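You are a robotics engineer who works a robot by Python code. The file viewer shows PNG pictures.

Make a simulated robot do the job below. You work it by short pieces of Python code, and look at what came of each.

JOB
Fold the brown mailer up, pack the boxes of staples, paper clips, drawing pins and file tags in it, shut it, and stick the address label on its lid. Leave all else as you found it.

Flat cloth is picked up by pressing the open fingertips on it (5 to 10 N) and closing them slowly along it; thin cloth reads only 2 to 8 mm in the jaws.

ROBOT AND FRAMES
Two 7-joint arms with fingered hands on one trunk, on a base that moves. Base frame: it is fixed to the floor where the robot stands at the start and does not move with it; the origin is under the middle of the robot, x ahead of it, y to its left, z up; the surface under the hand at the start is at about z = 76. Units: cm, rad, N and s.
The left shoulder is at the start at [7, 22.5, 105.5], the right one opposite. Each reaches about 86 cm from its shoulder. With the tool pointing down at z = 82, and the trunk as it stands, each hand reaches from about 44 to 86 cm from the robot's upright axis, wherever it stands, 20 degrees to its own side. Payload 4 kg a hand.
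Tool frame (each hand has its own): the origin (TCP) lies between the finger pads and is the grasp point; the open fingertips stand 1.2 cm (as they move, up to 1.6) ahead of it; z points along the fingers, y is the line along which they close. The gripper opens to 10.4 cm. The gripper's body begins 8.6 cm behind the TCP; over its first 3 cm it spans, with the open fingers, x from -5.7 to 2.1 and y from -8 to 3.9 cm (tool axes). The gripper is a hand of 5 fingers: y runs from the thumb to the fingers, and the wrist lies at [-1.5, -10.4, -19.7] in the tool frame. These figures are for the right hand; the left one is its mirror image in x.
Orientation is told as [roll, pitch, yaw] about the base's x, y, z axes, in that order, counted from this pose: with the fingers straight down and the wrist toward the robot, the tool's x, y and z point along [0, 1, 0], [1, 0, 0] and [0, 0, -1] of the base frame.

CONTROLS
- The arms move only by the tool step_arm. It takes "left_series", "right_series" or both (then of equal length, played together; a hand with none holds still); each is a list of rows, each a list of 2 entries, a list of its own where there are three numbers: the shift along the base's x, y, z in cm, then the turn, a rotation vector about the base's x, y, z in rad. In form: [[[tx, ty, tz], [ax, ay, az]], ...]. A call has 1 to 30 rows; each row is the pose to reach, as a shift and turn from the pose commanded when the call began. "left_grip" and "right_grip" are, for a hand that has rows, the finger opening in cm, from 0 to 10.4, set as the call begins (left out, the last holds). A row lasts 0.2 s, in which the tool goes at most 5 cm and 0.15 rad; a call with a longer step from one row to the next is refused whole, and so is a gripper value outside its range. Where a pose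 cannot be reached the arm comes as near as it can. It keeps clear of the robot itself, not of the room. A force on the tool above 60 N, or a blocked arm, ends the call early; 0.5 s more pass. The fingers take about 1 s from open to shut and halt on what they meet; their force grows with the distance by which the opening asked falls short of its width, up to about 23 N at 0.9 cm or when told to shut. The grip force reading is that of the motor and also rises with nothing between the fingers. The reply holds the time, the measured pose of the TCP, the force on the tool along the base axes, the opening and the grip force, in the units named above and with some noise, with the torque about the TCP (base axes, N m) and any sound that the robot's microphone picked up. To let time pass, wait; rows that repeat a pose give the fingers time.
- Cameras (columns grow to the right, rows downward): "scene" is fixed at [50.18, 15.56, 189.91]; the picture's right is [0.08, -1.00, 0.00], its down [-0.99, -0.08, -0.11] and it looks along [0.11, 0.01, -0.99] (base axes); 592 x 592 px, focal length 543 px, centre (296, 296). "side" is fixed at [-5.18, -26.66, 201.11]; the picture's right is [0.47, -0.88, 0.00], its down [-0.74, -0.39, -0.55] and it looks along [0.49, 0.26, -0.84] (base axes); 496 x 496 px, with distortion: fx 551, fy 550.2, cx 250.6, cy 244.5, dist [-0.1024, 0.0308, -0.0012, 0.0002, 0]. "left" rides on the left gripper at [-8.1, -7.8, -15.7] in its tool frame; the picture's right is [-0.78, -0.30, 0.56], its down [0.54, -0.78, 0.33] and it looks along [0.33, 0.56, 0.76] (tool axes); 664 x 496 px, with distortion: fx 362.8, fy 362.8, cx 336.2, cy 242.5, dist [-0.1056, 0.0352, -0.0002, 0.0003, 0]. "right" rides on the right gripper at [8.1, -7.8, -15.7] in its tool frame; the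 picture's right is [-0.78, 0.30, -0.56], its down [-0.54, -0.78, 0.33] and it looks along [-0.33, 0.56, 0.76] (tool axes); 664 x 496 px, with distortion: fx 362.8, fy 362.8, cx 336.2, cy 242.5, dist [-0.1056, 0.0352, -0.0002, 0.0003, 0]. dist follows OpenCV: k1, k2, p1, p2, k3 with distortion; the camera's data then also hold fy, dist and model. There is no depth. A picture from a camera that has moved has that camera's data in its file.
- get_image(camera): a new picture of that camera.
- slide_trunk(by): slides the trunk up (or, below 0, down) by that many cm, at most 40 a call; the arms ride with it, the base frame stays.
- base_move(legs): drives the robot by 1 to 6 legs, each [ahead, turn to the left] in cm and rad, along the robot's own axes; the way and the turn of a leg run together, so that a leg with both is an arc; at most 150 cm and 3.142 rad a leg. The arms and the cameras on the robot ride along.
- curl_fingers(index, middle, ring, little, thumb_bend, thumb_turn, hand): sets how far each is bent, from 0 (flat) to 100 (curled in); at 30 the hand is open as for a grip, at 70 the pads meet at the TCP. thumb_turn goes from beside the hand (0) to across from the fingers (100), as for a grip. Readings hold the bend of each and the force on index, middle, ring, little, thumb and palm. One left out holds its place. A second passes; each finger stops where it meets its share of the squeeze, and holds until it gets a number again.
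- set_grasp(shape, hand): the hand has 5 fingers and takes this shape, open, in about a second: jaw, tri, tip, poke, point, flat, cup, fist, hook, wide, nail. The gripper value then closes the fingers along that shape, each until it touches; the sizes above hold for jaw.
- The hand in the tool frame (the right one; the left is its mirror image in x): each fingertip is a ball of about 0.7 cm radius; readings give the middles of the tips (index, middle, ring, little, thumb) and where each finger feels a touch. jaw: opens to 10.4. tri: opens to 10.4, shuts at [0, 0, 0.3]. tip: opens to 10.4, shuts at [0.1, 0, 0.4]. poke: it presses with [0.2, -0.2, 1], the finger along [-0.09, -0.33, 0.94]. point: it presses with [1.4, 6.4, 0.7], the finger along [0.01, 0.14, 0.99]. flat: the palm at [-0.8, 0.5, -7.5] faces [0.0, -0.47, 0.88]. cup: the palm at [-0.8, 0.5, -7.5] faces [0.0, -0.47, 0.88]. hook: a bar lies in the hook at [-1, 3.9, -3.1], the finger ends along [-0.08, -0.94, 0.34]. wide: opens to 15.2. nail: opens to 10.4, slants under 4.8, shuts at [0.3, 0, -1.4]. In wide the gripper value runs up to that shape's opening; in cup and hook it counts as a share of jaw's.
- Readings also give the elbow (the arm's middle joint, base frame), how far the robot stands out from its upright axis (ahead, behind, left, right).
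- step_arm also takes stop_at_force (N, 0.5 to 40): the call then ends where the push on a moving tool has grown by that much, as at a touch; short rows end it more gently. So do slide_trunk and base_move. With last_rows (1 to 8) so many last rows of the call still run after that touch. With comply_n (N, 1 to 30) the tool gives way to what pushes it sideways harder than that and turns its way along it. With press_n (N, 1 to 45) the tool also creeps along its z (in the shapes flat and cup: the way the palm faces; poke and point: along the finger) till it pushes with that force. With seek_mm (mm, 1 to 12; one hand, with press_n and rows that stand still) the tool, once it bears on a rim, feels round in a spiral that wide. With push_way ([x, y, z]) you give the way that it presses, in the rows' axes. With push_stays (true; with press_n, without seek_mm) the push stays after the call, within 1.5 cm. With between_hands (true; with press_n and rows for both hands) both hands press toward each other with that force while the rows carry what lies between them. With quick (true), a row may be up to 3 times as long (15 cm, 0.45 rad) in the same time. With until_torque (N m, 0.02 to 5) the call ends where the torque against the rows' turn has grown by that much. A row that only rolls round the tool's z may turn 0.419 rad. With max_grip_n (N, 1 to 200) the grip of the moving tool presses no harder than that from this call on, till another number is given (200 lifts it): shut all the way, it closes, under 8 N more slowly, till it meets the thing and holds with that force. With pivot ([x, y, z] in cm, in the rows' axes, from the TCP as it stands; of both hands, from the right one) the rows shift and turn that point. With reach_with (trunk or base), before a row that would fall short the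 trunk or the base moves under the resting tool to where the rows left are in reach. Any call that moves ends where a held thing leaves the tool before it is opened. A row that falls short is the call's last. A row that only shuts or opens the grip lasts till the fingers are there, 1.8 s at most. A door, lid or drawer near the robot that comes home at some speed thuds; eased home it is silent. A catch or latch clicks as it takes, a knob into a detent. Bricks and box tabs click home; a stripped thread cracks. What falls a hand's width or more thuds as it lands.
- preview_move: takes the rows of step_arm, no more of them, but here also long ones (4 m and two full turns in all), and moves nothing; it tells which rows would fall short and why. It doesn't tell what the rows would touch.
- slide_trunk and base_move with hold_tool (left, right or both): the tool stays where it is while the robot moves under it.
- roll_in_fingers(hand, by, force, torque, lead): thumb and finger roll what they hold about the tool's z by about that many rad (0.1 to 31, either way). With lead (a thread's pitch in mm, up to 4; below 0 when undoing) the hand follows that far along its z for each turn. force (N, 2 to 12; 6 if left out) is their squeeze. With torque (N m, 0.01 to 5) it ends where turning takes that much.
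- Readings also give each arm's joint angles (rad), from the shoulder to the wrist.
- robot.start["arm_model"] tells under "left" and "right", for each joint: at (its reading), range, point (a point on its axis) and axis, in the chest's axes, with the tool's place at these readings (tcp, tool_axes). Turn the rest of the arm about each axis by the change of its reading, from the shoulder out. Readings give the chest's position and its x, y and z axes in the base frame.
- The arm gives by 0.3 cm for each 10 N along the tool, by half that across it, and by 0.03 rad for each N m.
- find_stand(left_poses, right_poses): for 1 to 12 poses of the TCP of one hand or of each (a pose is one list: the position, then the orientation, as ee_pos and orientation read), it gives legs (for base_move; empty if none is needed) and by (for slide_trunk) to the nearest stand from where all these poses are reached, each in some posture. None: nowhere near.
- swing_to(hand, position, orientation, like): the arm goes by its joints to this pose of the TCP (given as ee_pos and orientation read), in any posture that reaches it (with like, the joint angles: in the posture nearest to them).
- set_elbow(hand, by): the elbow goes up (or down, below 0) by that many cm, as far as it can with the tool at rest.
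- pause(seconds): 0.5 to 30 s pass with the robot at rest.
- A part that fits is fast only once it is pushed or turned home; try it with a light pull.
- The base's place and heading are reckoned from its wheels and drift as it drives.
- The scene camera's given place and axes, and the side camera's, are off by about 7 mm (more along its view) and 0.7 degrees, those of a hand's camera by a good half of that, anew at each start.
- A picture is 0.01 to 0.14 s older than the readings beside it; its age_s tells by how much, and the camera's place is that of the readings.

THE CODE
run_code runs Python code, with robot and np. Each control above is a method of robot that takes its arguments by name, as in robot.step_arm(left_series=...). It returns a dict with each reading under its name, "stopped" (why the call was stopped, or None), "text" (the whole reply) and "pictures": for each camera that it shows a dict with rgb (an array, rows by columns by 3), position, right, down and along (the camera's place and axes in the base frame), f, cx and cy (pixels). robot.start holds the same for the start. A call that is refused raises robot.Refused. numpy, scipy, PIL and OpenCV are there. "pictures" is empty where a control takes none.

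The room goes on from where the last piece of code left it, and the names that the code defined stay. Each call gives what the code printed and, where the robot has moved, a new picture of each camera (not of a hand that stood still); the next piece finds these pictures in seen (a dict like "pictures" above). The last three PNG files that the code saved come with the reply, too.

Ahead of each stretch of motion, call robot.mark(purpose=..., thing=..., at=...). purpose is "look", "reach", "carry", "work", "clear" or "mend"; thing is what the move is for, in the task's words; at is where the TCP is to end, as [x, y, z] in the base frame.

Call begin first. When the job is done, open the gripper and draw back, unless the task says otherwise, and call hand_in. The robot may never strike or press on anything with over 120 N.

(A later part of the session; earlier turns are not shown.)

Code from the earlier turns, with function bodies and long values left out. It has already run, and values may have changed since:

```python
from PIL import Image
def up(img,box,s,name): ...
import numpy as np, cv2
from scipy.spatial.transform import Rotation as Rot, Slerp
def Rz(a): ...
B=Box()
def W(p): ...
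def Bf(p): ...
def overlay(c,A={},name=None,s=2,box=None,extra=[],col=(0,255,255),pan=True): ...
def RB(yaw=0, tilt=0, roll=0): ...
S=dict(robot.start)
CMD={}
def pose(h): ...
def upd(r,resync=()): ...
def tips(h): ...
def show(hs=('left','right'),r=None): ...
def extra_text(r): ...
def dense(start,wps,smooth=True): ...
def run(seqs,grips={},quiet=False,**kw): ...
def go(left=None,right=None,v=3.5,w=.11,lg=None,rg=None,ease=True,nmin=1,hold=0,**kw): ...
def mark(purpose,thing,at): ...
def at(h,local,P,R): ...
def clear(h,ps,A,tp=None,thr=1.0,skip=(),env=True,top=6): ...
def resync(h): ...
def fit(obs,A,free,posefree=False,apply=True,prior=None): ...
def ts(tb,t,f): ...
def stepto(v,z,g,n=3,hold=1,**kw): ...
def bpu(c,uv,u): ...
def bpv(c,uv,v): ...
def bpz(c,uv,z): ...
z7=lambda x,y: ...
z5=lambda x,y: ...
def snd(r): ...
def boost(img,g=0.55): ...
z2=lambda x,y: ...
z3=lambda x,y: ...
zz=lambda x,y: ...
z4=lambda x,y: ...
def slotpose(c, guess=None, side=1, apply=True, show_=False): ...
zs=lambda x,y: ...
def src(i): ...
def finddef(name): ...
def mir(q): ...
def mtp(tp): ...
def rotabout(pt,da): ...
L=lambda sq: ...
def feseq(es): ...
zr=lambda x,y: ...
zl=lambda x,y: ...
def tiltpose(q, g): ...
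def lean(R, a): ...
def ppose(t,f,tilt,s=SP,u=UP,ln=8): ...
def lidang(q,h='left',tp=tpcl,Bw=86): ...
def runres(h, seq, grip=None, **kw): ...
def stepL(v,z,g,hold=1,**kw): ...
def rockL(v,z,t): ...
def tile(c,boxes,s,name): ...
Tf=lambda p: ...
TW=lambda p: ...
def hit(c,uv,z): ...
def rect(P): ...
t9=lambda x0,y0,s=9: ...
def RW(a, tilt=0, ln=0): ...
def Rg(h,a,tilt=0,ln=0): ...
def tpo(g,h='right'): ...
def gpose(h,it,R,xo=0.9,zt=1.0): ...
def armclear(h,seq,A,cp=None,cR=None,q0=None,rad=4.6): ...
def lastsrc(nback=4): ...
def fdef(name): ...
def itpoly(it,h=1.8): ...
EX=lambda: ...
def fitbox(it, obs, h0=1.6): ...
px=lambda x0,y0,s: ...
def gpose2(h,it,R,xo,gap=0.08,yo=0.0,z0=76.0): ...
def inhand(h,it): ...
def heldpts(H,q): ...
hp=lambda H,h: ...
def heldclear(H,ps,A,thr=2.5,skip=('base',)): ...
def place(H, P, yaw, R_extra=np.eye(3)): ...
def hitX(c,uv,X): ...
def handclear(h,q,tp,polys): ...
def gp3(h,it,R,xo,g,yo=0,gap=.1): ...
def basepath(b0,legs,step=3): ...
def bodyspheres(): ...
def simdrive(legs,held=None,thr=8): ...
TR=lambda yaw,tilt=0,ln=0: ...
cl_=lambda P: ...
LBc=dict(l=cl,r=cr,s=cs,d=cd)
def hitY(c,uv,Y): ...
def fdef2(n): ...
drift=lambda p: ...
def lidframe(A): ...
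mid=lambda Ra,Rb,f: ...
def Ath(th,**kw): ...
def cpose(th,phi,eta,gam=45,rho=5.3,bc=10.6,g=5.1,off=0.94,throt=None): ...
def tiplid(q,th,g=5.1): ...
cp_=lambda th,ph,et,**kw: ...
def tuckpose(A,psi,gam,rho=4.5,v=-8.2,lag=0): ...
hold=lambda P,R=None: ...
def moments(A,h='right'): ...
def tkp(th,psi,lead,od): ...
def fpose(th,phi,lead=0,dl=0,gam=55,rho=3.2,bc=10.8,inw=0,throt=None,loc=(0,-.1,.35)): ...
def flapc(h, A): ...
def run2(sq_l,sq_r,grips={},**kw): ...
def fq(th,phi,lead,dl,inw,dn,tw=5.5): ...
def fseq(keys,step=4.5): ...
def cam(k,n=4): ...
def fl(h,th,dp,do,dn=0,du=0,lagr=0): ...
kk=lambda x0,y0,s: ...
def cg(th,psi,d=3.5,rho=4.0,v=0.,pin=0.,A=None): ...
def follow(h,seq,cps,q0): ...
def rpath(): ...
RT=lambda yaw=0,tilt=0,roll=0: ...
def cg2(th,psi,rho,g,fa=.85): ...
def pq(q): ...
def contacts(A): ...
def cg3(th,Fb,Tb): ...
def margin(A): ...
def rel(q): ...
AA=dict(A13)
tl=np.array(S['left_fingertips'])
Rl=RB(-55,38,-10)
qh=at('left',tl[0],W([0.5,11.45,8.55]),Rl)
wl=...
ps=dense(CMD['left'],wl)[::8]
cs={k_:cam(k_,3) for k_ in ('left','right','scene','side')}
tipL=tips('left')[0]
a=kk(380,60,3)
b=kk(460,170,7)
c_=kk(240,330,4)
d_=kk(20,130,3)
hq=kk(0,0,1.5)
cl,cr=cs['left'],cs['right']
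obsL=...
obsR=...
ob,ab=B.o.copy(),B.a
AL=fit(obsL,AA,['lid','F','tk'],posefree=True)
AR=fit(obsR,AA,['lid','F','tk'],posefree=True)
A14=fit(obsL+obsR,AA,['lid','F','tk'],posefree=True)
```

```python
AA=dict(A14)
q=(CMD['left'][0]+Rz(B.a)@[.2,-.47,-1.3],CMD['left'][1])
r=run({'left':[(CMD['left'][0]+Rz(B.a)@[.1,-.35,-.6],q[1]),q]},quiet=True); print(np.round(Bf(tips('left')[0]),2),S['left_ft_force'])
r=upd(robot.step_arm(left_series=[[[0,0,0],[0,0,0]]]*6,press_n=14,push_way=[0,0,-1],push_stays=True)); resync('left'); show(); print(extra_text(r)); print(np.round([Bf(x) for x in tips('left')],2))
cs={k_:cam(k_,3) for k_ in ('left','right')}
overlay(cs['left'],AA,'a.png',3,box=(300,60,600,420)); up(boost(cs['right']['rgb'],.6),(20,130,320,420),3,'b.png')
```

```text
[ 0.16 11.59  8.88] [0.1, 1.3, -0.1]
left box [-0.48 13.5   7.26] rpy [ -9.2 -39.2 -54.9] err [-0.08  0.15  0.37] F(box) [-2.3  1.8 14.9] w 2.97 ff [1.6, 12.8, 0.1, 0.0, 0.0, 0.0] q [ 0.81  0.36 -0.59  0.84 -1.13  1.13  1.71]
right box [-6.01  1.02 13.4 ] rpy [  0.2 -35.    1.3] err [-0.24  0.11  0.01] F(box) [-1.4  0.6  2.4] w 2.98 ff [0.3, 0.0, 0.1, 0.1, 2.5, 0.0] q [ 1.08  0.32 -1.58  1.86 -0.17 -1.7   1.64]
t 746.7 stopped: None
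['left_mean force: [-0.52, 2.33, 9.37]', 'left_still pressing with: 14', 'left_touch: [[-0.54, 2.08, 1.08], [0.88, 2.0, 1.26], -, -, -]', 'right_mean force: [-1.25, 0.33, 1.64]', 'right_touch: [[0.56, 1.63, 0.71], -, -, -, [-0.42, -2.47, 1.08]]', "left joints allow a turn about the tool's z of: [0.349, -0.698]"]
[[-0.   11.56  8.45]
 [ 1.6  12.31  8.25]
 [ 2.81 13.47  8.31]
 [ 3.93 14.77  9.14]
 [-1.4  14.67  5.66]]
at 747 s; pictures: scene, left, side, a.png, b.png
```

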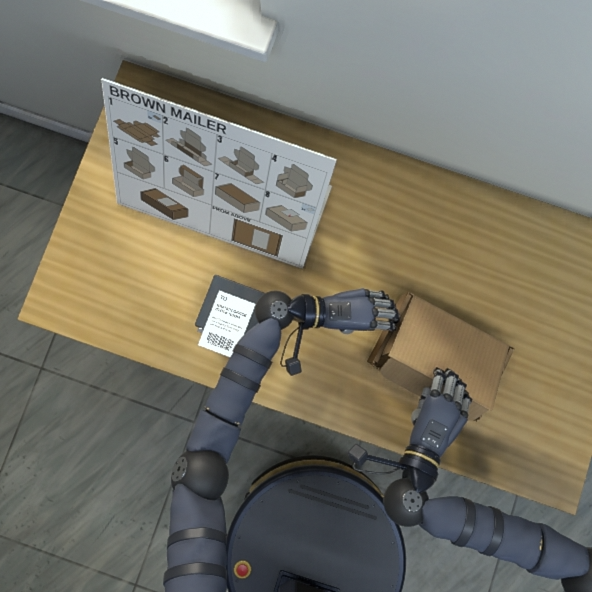

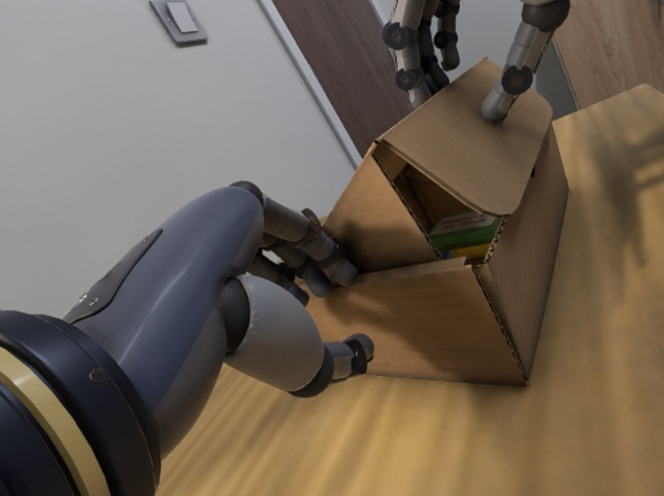

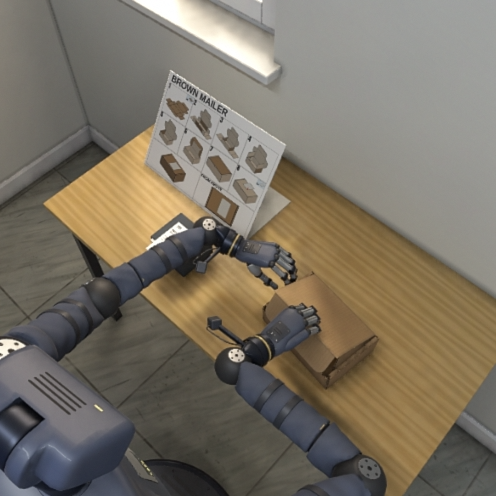

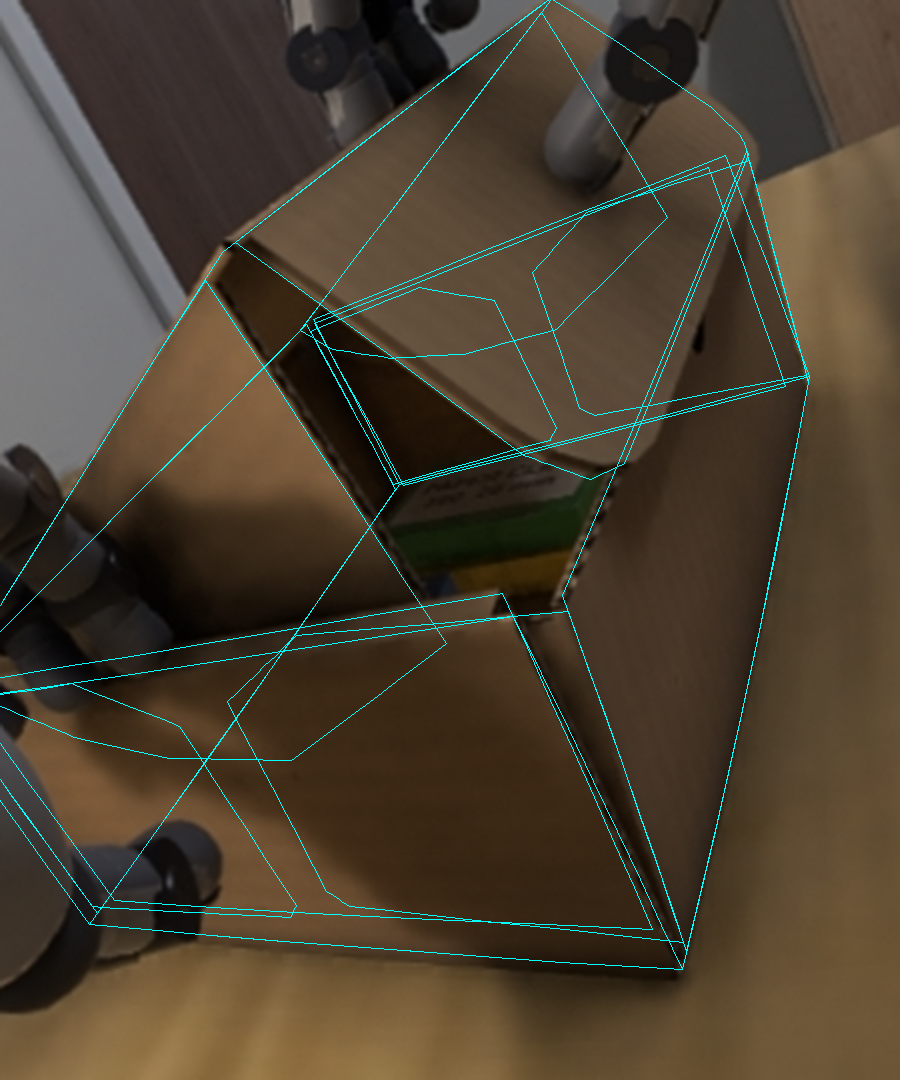

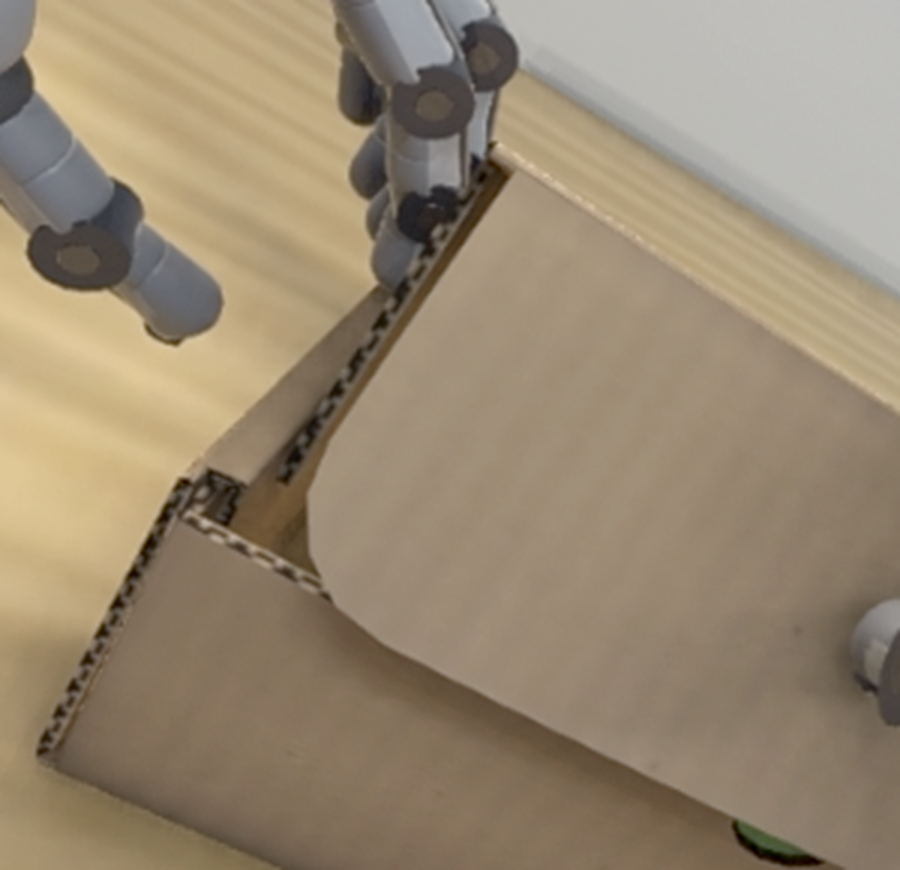

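```python
def thumbat(th,b_,a_):
    o,eb,ea=lidframe(Ath(th)); return o+(14.75+b_)*eb+a_*ea
Tnow=Bf(tips('right')[4]); o,eb,ea=lidframe(Ath(26.2)); X=Tnow-o; b0,a0=X@eb-14.75,X@ea; print(b0,a0)
P0=thumbat(26.2,b0,a0); c0=CMD['right']
s5=[(c0[0]+Rz(B.a)@(thumbat(th,b0+(-.12-b0)*t,a0)-P0),c0[1]) for th,t in((27.4,.1),(28.6,.35),(29.5,.65),(30,.9),(30.2,1),(30.2,1))]
print(np.round((s5[-1][0]-c0[0])@Rz(B.a),2))
mark('work','tuck flap of the mailer',s5[-1][0])
r=runres('right',s5,quiet=True); show(); print(extra_text(r))
cs={k_:cam(k_,3) for k_ in ('left','right','scene')}; A=Ath(30,tk=101)
overlay(cs['left'],A,'a.png',3,box=(300,30,600,390)); overlay(cs['right'],A,'b.png',1.5); up(boost(cs['scene']['rgb'],.75),(360,345,430,410),12,'c.png'); contacts(A)
```

```text
1.0922911241609743 3.192175951143017
[ 1.37 -0.    0.47]
left box [-0.32 13.41  7.27] rpy [ -9.2 -39.3 -55. ] err [0.07 0.05 0.38] F(box) [ 0.8  0.  14.2] w 2.85 ff [0.4, 13.6, 0.1, 0.0, 0.0, 0.1] q [ 0.81  0.36 -0.59  0.84 -1.13  1.12  1.71]
right box [-4.5   0.75 13.95] rpy [  0.  -34.4   1.5] err [-0.1  -0.16  0.09] F(box) [-4.3 -1.7  2.2] w 2.97 ff [0.3, 0.4, 0.0, 0.0, 5.0, 0.0] q [ 1.09  0.33 -1.55  1.83 -0.14 -1.66  1.61]
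t 749.2 stopped: None
['left_still pressing with: 14', 'left_touch: [[-0.61, 1.76, 0.98], [0.8, 2.04, 1.29], -, -, -]', 'right_touch: [[0.66, 1.58, 0.69], [-1.05, 1.62, 0.65], -, -, [0.04, -1.87, 0.84]]', "right joints allow a turn about the tool's z of: [1.047, -1.745]"]
tip 0 [-2.36 -1.03]; tip 1 [-2.13 -1.1 ]; tip 2 [-2.04 -1.43]; tip 3 [-1.01 -1.98]; tip 4 [ 2.92 -0.39];
at 749 s; pictures: scene, right, side, a.png, b.png, c.png
```

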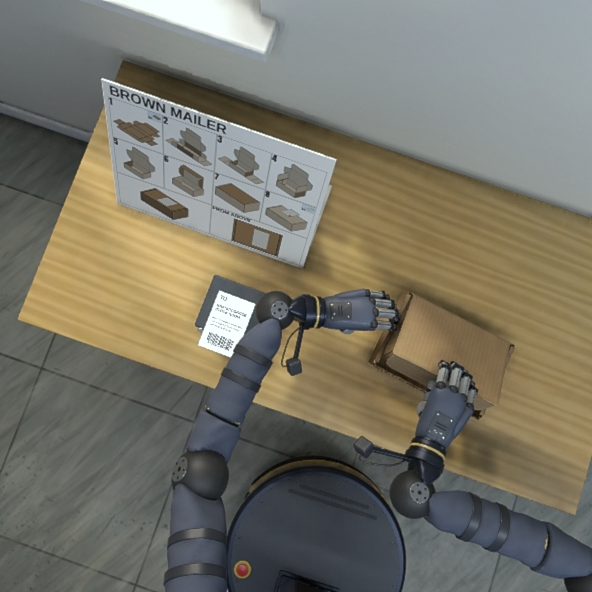

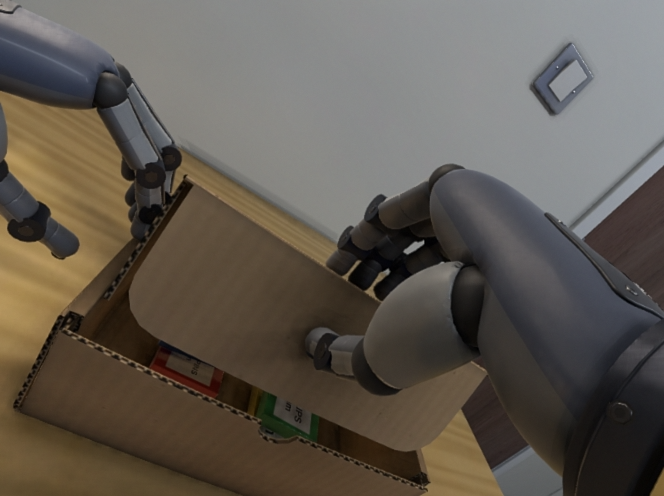

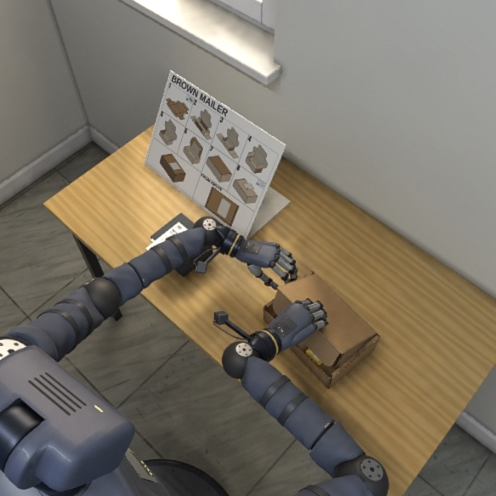

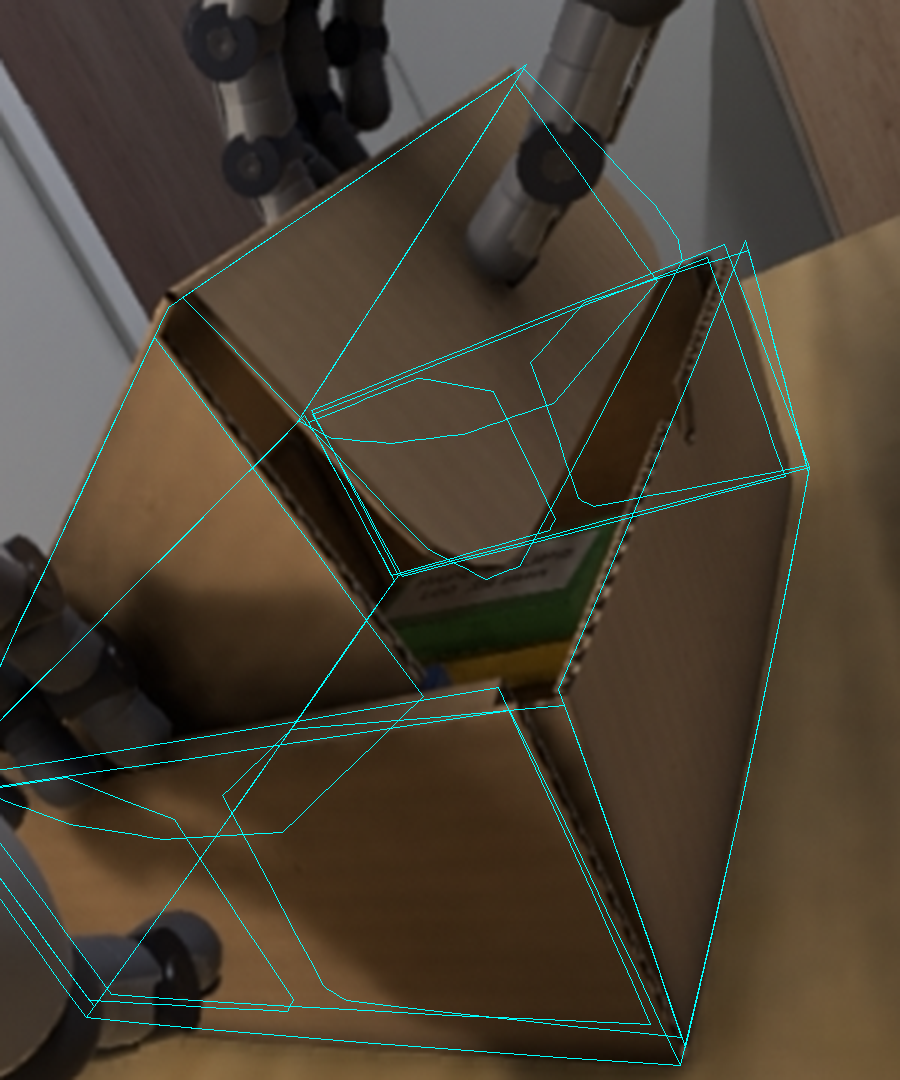

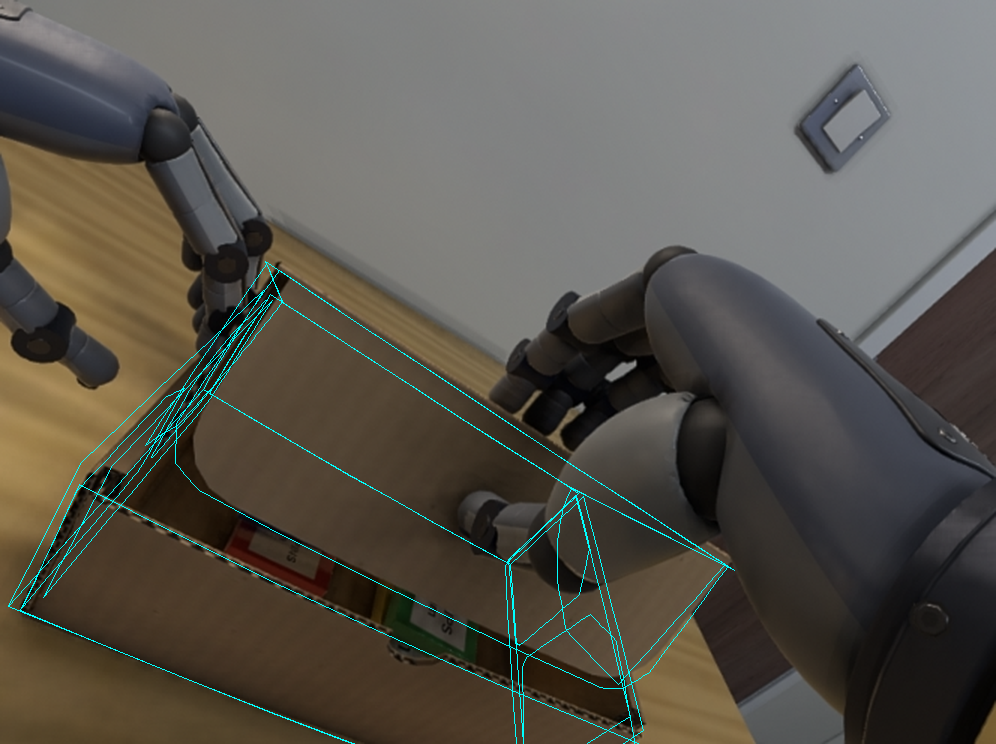

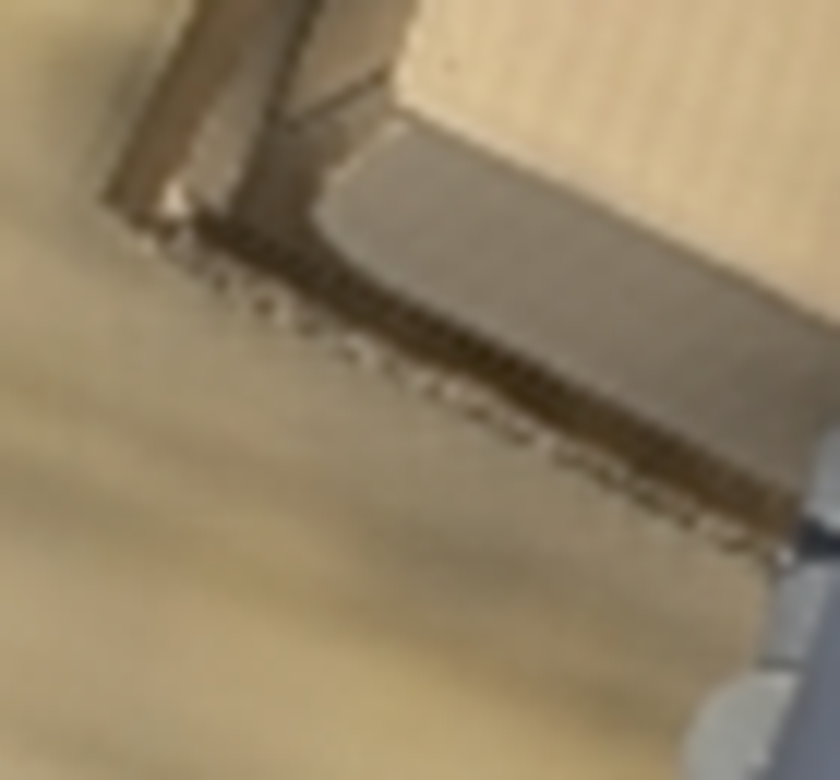

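```python
B.o=B.o+Rz(B.a)@[.25,-.15,0]; B.a+=.8
c0=CMD['right']; Tn=Bf(tips('right')[4]); o=lidframe(Ath(30))[0]
s6=[(c0[0]+Rz(B.a)@(o+Rot.from_rotvec([0,np.radians(-d),0]).apply(Tn-o)-Tn+[-.25*(d/11.5)**2,0,0]),c0[1]) for d in(1.5,4,6.5,9,10.7,11.5)]
print(np.round((s6[-1][0]-c0[0])@Rz(B.a),2))
mark('work','lid and tuck flap of the mailer',s6[-1][0])
r=runres('right',s6,quiet=True,stop_at_force=8); show(); print(extra_text(r))
cs={k_:cam(k_,3) for k_ in ('left','right','scene')}; A=Ath(19,tk=100)
overlay(cs['left'],A,'a.png',3,box=(300,30,600,390)); overlay(cs['right'],A,'b.png',1.5); contacts(A); print(np.round([Bf(x) for x in tips('right')],2))
```

```text
[-0.91 -0.   -2.95]
left box [-0.35 13.57  7.27] rpy [ -9.2 -39.3 -55.8] err [0.11 0.05 0.38] F(box) [ 1.4  1.4 14.2] w 2.84 ff [0.4, 13.7, 0.0, 0.0, 0.1, 0.1] q [ 0.81  0.36 -0.59  0.84 -1.13  1.12  1.71]
right box [-5.42  1.11 11.11] rpy [ -0.2 -34.6   0.8] err [ 0.12 -0.01  0.2 ] F(box) [-5.7 -2.8  3.9] w 2.98 ff [1.3, 3.0, 0.0, 0.0, 4.1, 0.1] q [ 1.05  0.32 -1.59  1.8  -0.2  -1.64  1.66]
t 751.2 stopped: None
['left_still pressing with: 14', 'left_touch: [[-0.59, 1.81, 0.96], [0.84, 2.06, 1.22], -, -, -]', 'right_touch: [[0.57, 1.78, 0.69], [-1.24, 2.07, 1.08], -, -, [-0.01, -1.99, 0.64]]', "right joints allow a turn about the tool's z of: [1.222, -1.92]"]
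tip 0 [-2.85 -0.4 ]; tip 1 [-2.77 -0.54]; tip 2 [-2.56 -0.85]; tip 3 [-1.63 -1.57]; tip 4 [ 3.13 -0.68]; 
[[-3.3   1.68 11.96]
 [-3.33  0.08 12.11]
 [-3.43 -1.57 12.47]
 [-4.08 -3.03 13.46]
 [-7.29  1.16  9.51]]
at 751 s; pictures: scene, right, side, a.png, b.png
```

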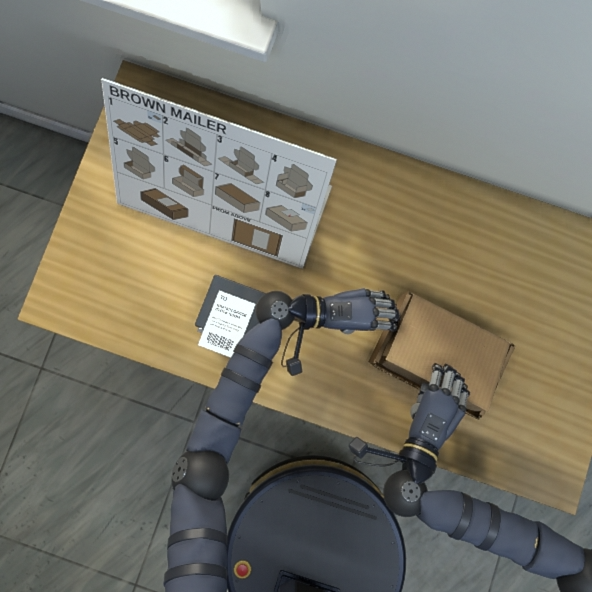

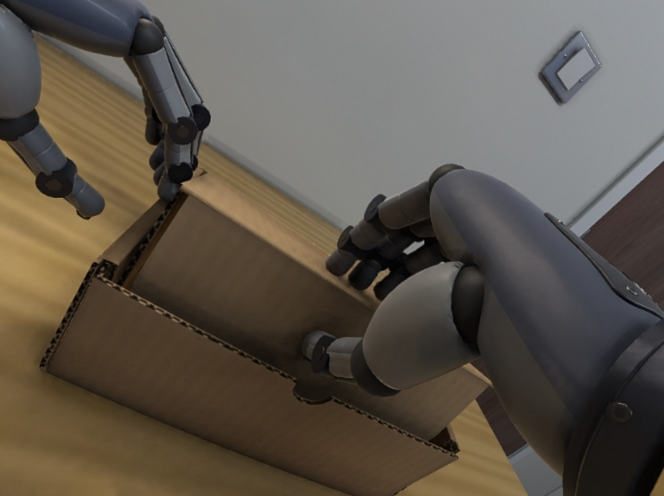

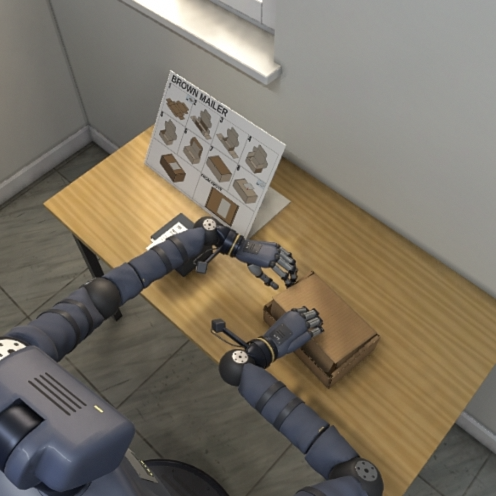

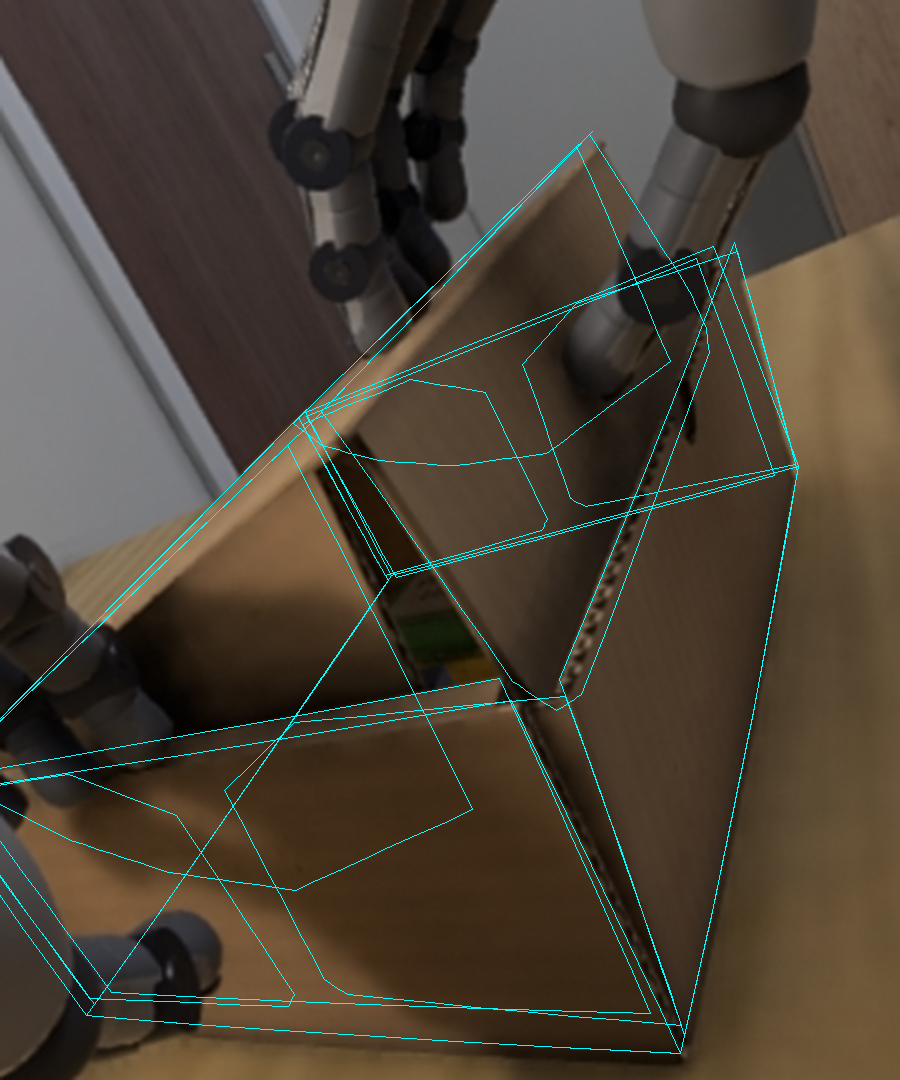

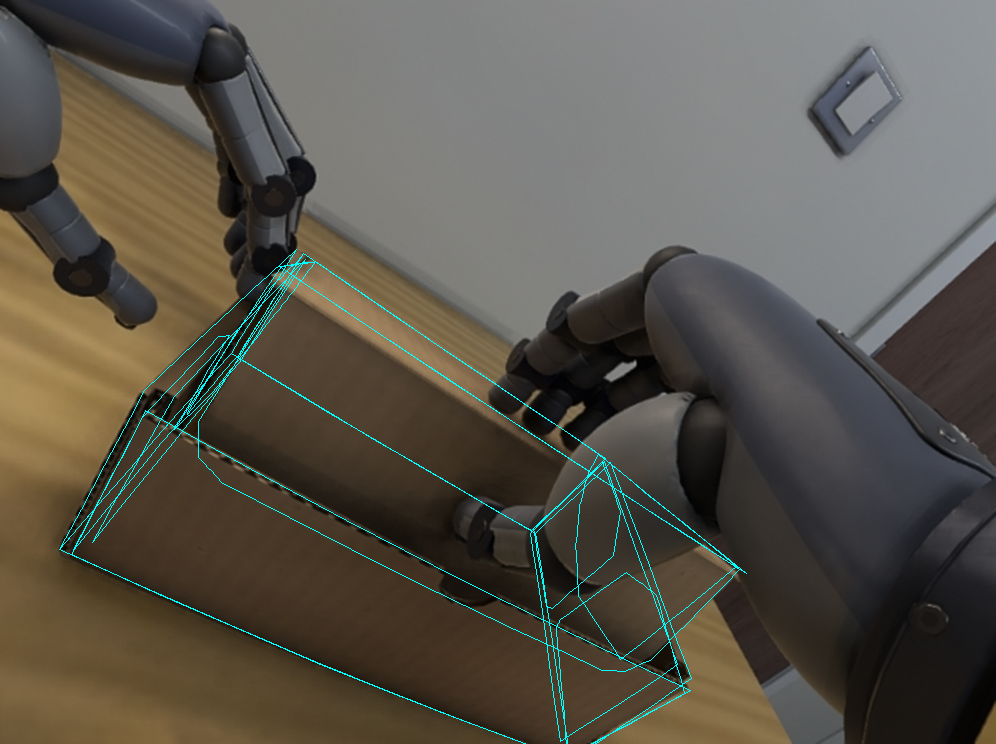

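```python
c0=CMD['right']; tp=tpo(6.0); fm=(tp[0]+tp[1])/2; vF=Bf(c0[0])[1]-.25
def fat(u,z,tilt): return at('right',fm,W([u,vF,z]),RB(0,tilt))
s7=[fat(-2.8,12.2,28),fat(-3.3,11.9,21),fat(-3.7,11.5,15.5),fat(-4.0,10.9,12.5),fat(-4.2,10.3,12),fat(-4.35,9.7,12),fat(-4.45,9.2,12),fat(-4.5,8.85,12)]
for q in s7: print(np.round(Bf(q[0]+q[1]@tp[4]),1),end=' ')
print(); clear('right',s7,[Ath(t,tk=90) for t in(18,17,15,12,9,6,3,1)],tp,thr=.8)
mark('work','lid of the mailer',s7[-1][0])
r=runres('right',s7,grip=6.0,quiet=True,stop_at_force=14); show(); print(extra_text(r),snd(r)); print(np.round([Bf(x) for x in tips('right')],2))
cs={k_:cam(k_,3) for k_ in ('left','right','scene')}; A=Ath(1,tk=88)
overlay(cs['left'],A,'a.png',3,box=(300,30,600,390),pan=False); overlay(cs['right'],A,'b.png',1.5)
```

```text
[-9.5  1.1  8.7] [-10.4   1.1   9.3] [-11.    1.1   9.5] [-11.4   1.1   9.3] [-11.7   1.1   8.8] [-11.8   1.1   8.2] [-11.9   1.1   7.7] [-12.    1.1   7.3] 
right [(-0.2, 'middletip', 'lid', '@3'), (-0.1, 'indextip', 'lid', '@4'), (0.3, 'ringtip', 'lid', '@4'), (0.7, 'thumbtip', 'F', '@0')]
left box [-0.43 13.49  7.32] rpy [ -9.2 -39.3 -56. ] err [ 0.03 -0.03  0.43] F(box) [ 1.  -0.5 14.5] w 2.83 ff [0.2, 14.2, 0.0, 0.1, 0.0, 0.1] q [ 0.81  0.36 -0.59  0.84 -1.13  1.12  1.72]
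right box [-8.06  1.43  8.51] rpy [ -0.1 -12.1   0. ] err [0.19 0.31 0.04] F(box) [ 0.7 -1.9  1.6] w 6.01 ff [0.0, 2.3, 0.0, 0.0, 0.0, 0.0] q [ 1.03  0.31 -1.42  1.78  0.21 -1.64  1.52]
t 753.5 stopped: None
['left_still pressing with: 14', 'left_touch: [-, [0.79, 1.94, 1.17], -, -, -]', 'right_touch: [-, [-0.99, 3.4, 1.26], -, -, -]', "right joints allow a turn about the tool's z of: [1.571, -4.189]"] []
[[ -4.36   2.08   8.98]
 [ -4.51   0.33   8.92]
 [ -4.52  -1.24   9.31]
 [ -4.45  -2.75  10.55]
 [-11.78   1.44   7.47]]
at 754 s; pictures: scene, right, side, a.png, b.png
```

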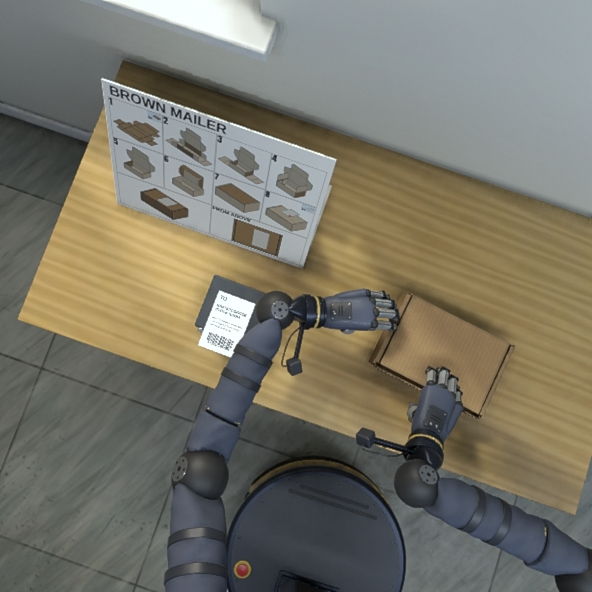

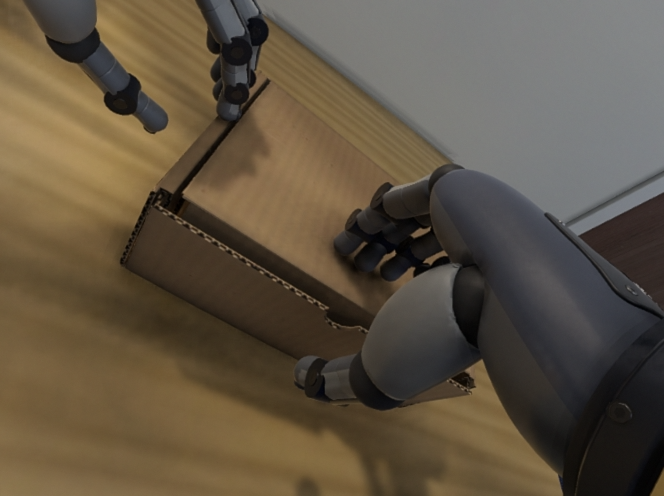

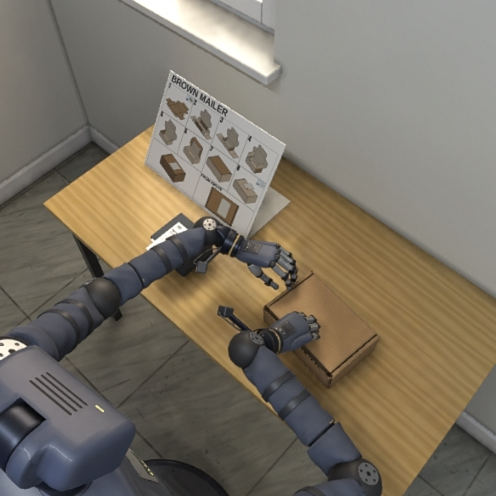

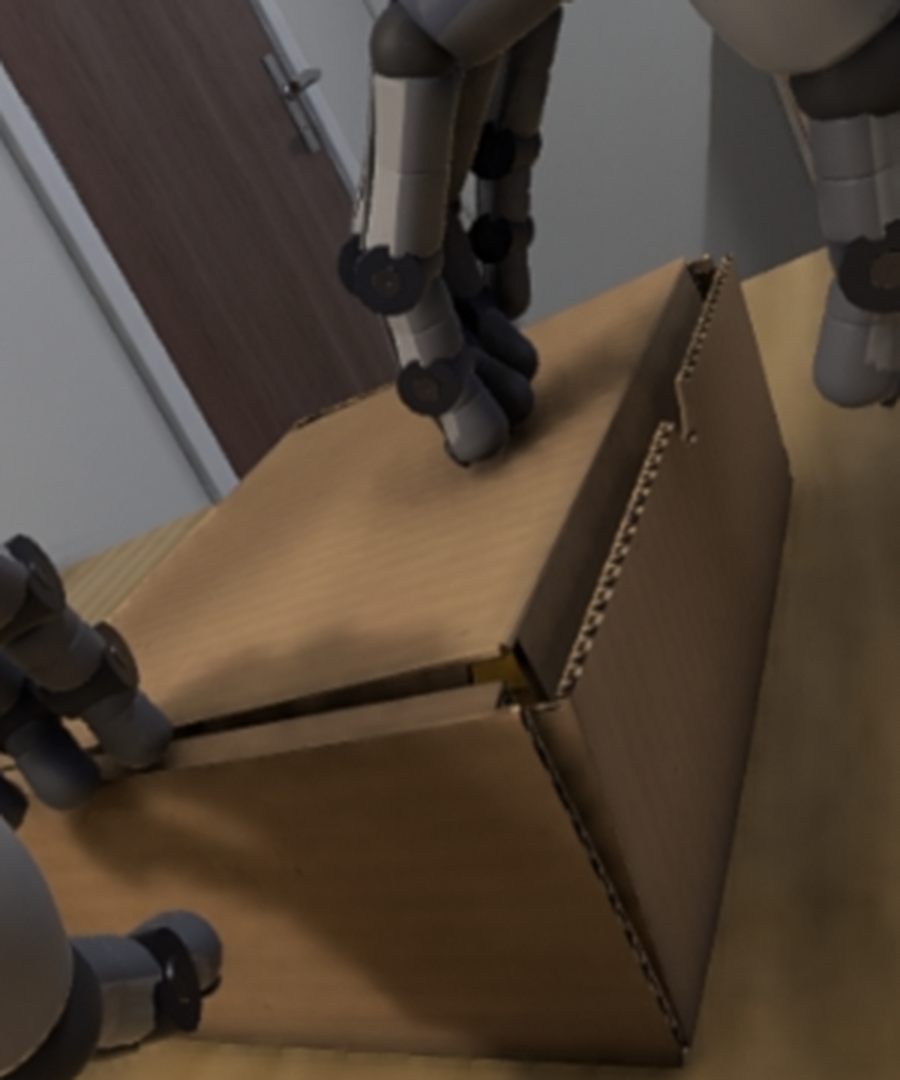

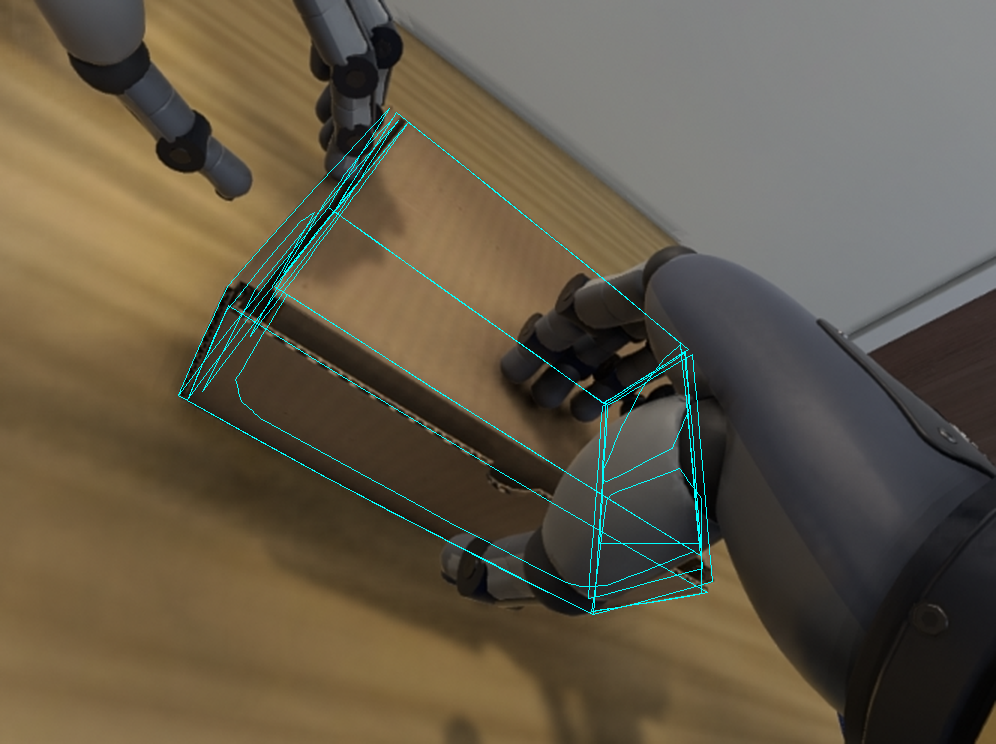

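```python
mark('work','lid of the mailer',pose('right')[0]-[0,0,.6])
r=upd(robot.step_arm(right_series=[[[0,0,0],[0,0,0]]]*7,press_n=9,push_way=[0,0,-1],push_stays=True)); resync('right'); show(); print(extra_text(r),snd(r)); print(np.round([Bf(x) for x in tips('right')],2))
cs={k_:cam(k_,3) for k_ in ('left','right','scene','side')}
overlay(cs['left'],A,'a.png',3,box=(300,30,600,390),pan=False); overlay(cs['right'],A,'b.png',1.5,pan=False)
```

```text
left box [-0.38 13.49  7.25] rpy [ -9.2 -39.1 -55.8] err [ 0.08 -0.02  0.36] F(box) [ 2.8  0.3 14.2] w 2.84 ff [0.3, 13.1, 0.0, 0.0, 0.0, 0.1] q [ 0.81  0.36 -0.59  0.84 -1.13  1.12  1.72]
right box [-8.18  1.3   7.6 ] rpy [  0.2 -12.4   0.3] err [-0.06  0.01  0.16] F(box) [-2.7  0.4  5.1] w 6.13 ff [0.2, 5.8, 0.0, 0.0, 0.1, 0.0] q [ 1.02  0.31 -1.43  1.78  0.19 -1.62  1.53]
t 755.3 stopped: None
['left_mean force: [2.0, -1.18, 14.45]', 'left_still pressing with: 14', 'left_touch: [-, [0.68, 1.97, 1.16], -, -, -]', 'right_mean force: [-0.88, 0.53, 3.63]', 'right_still pressing with: 9', 'right_touch: [-, [-1.01, 3.52, 1.06], -, -, -]', "right joints allow a turn about the tool's z of: [0.698, -4.189]"] []
[[ -4.48   1.97   8.09]
 [ -4.52   0.23   8.12]
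 [ -4.63  -1.35   8.4 ]
 [ -4.55  -2.86   9.64]
 [-11.89   1.29   6.54]]
at 755 s; pictures: scene, right, side, a.png, b.png
```

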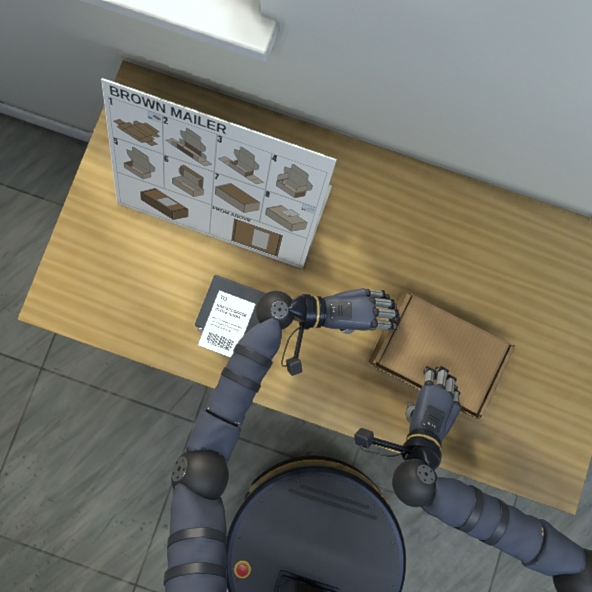

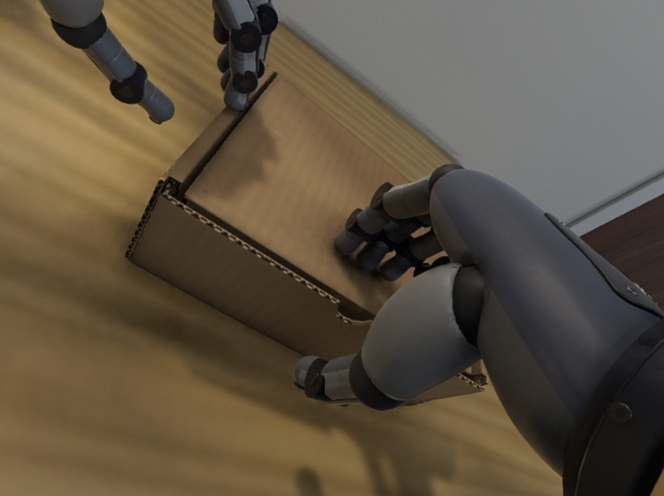

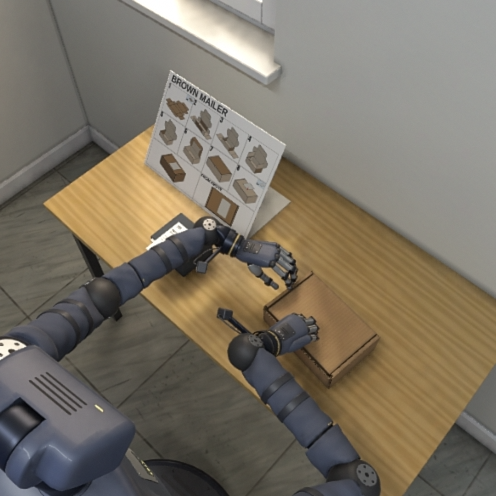

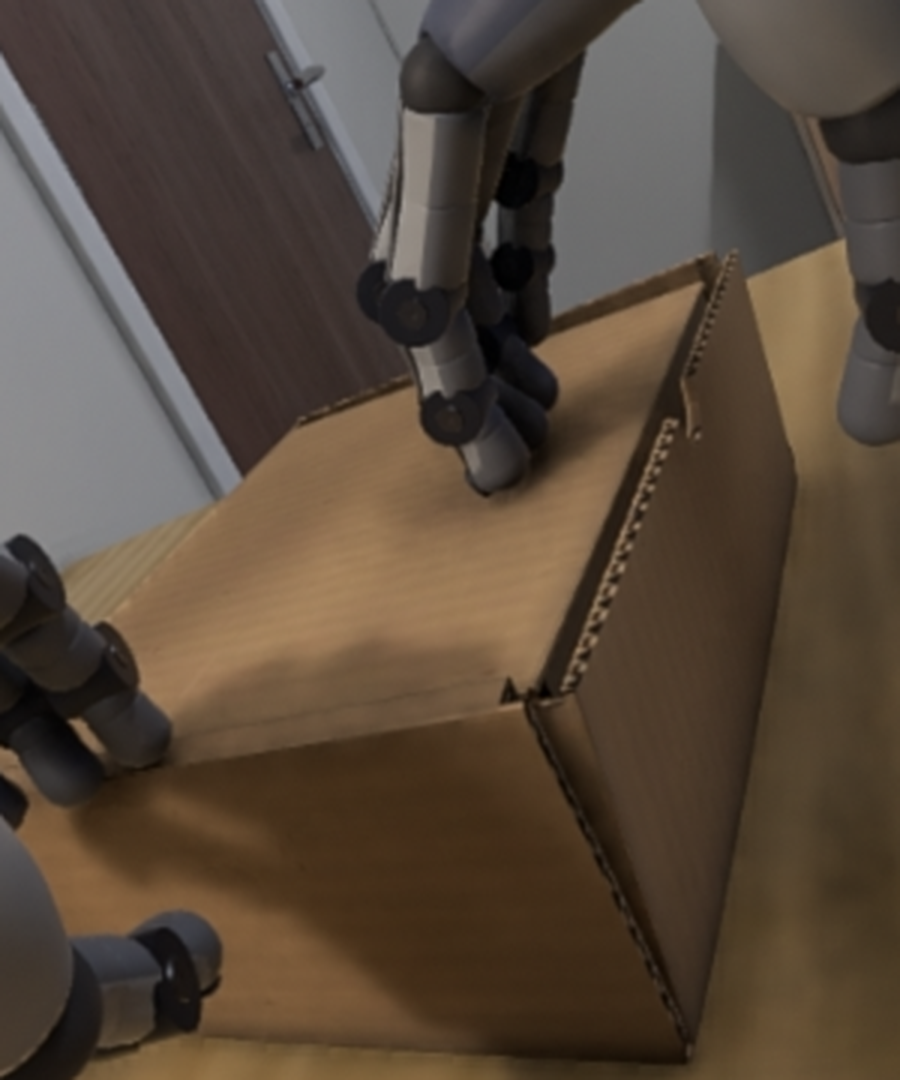

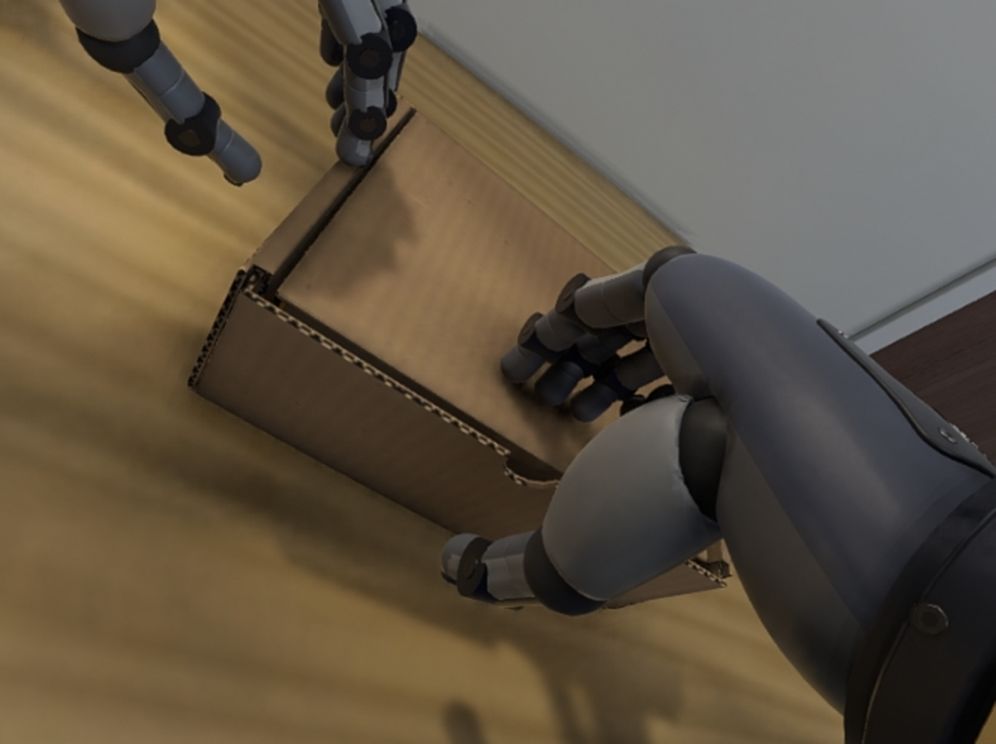

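```python
print(type(LBc),len(LBc),[ (k_ if isinstance(k_,str) else list(k_.keys())[:3]) for k_ in LBc])
scn=cam('scene',10); sdn=cam('side',10)
up(scn['rgb'],(95,70,345,280),4.5,'a.png')
its=list(LBc.values()) if isinstance(LBc,dict) else list(LBc)
W_=Image.new('RGB',(1328,992))
for i,c in enumerate(its[:4]): W_.paste(Image.fromarray(np.asarray(c['rgb']).astype(np.uint8)),((i%2)*664,(i//2)*496))
W_.save('b.png')
```

```text
<class 'dict'> 4 ['l', 'r', 's', 'd']
at 755 s; pictures: a.png, b.png
```

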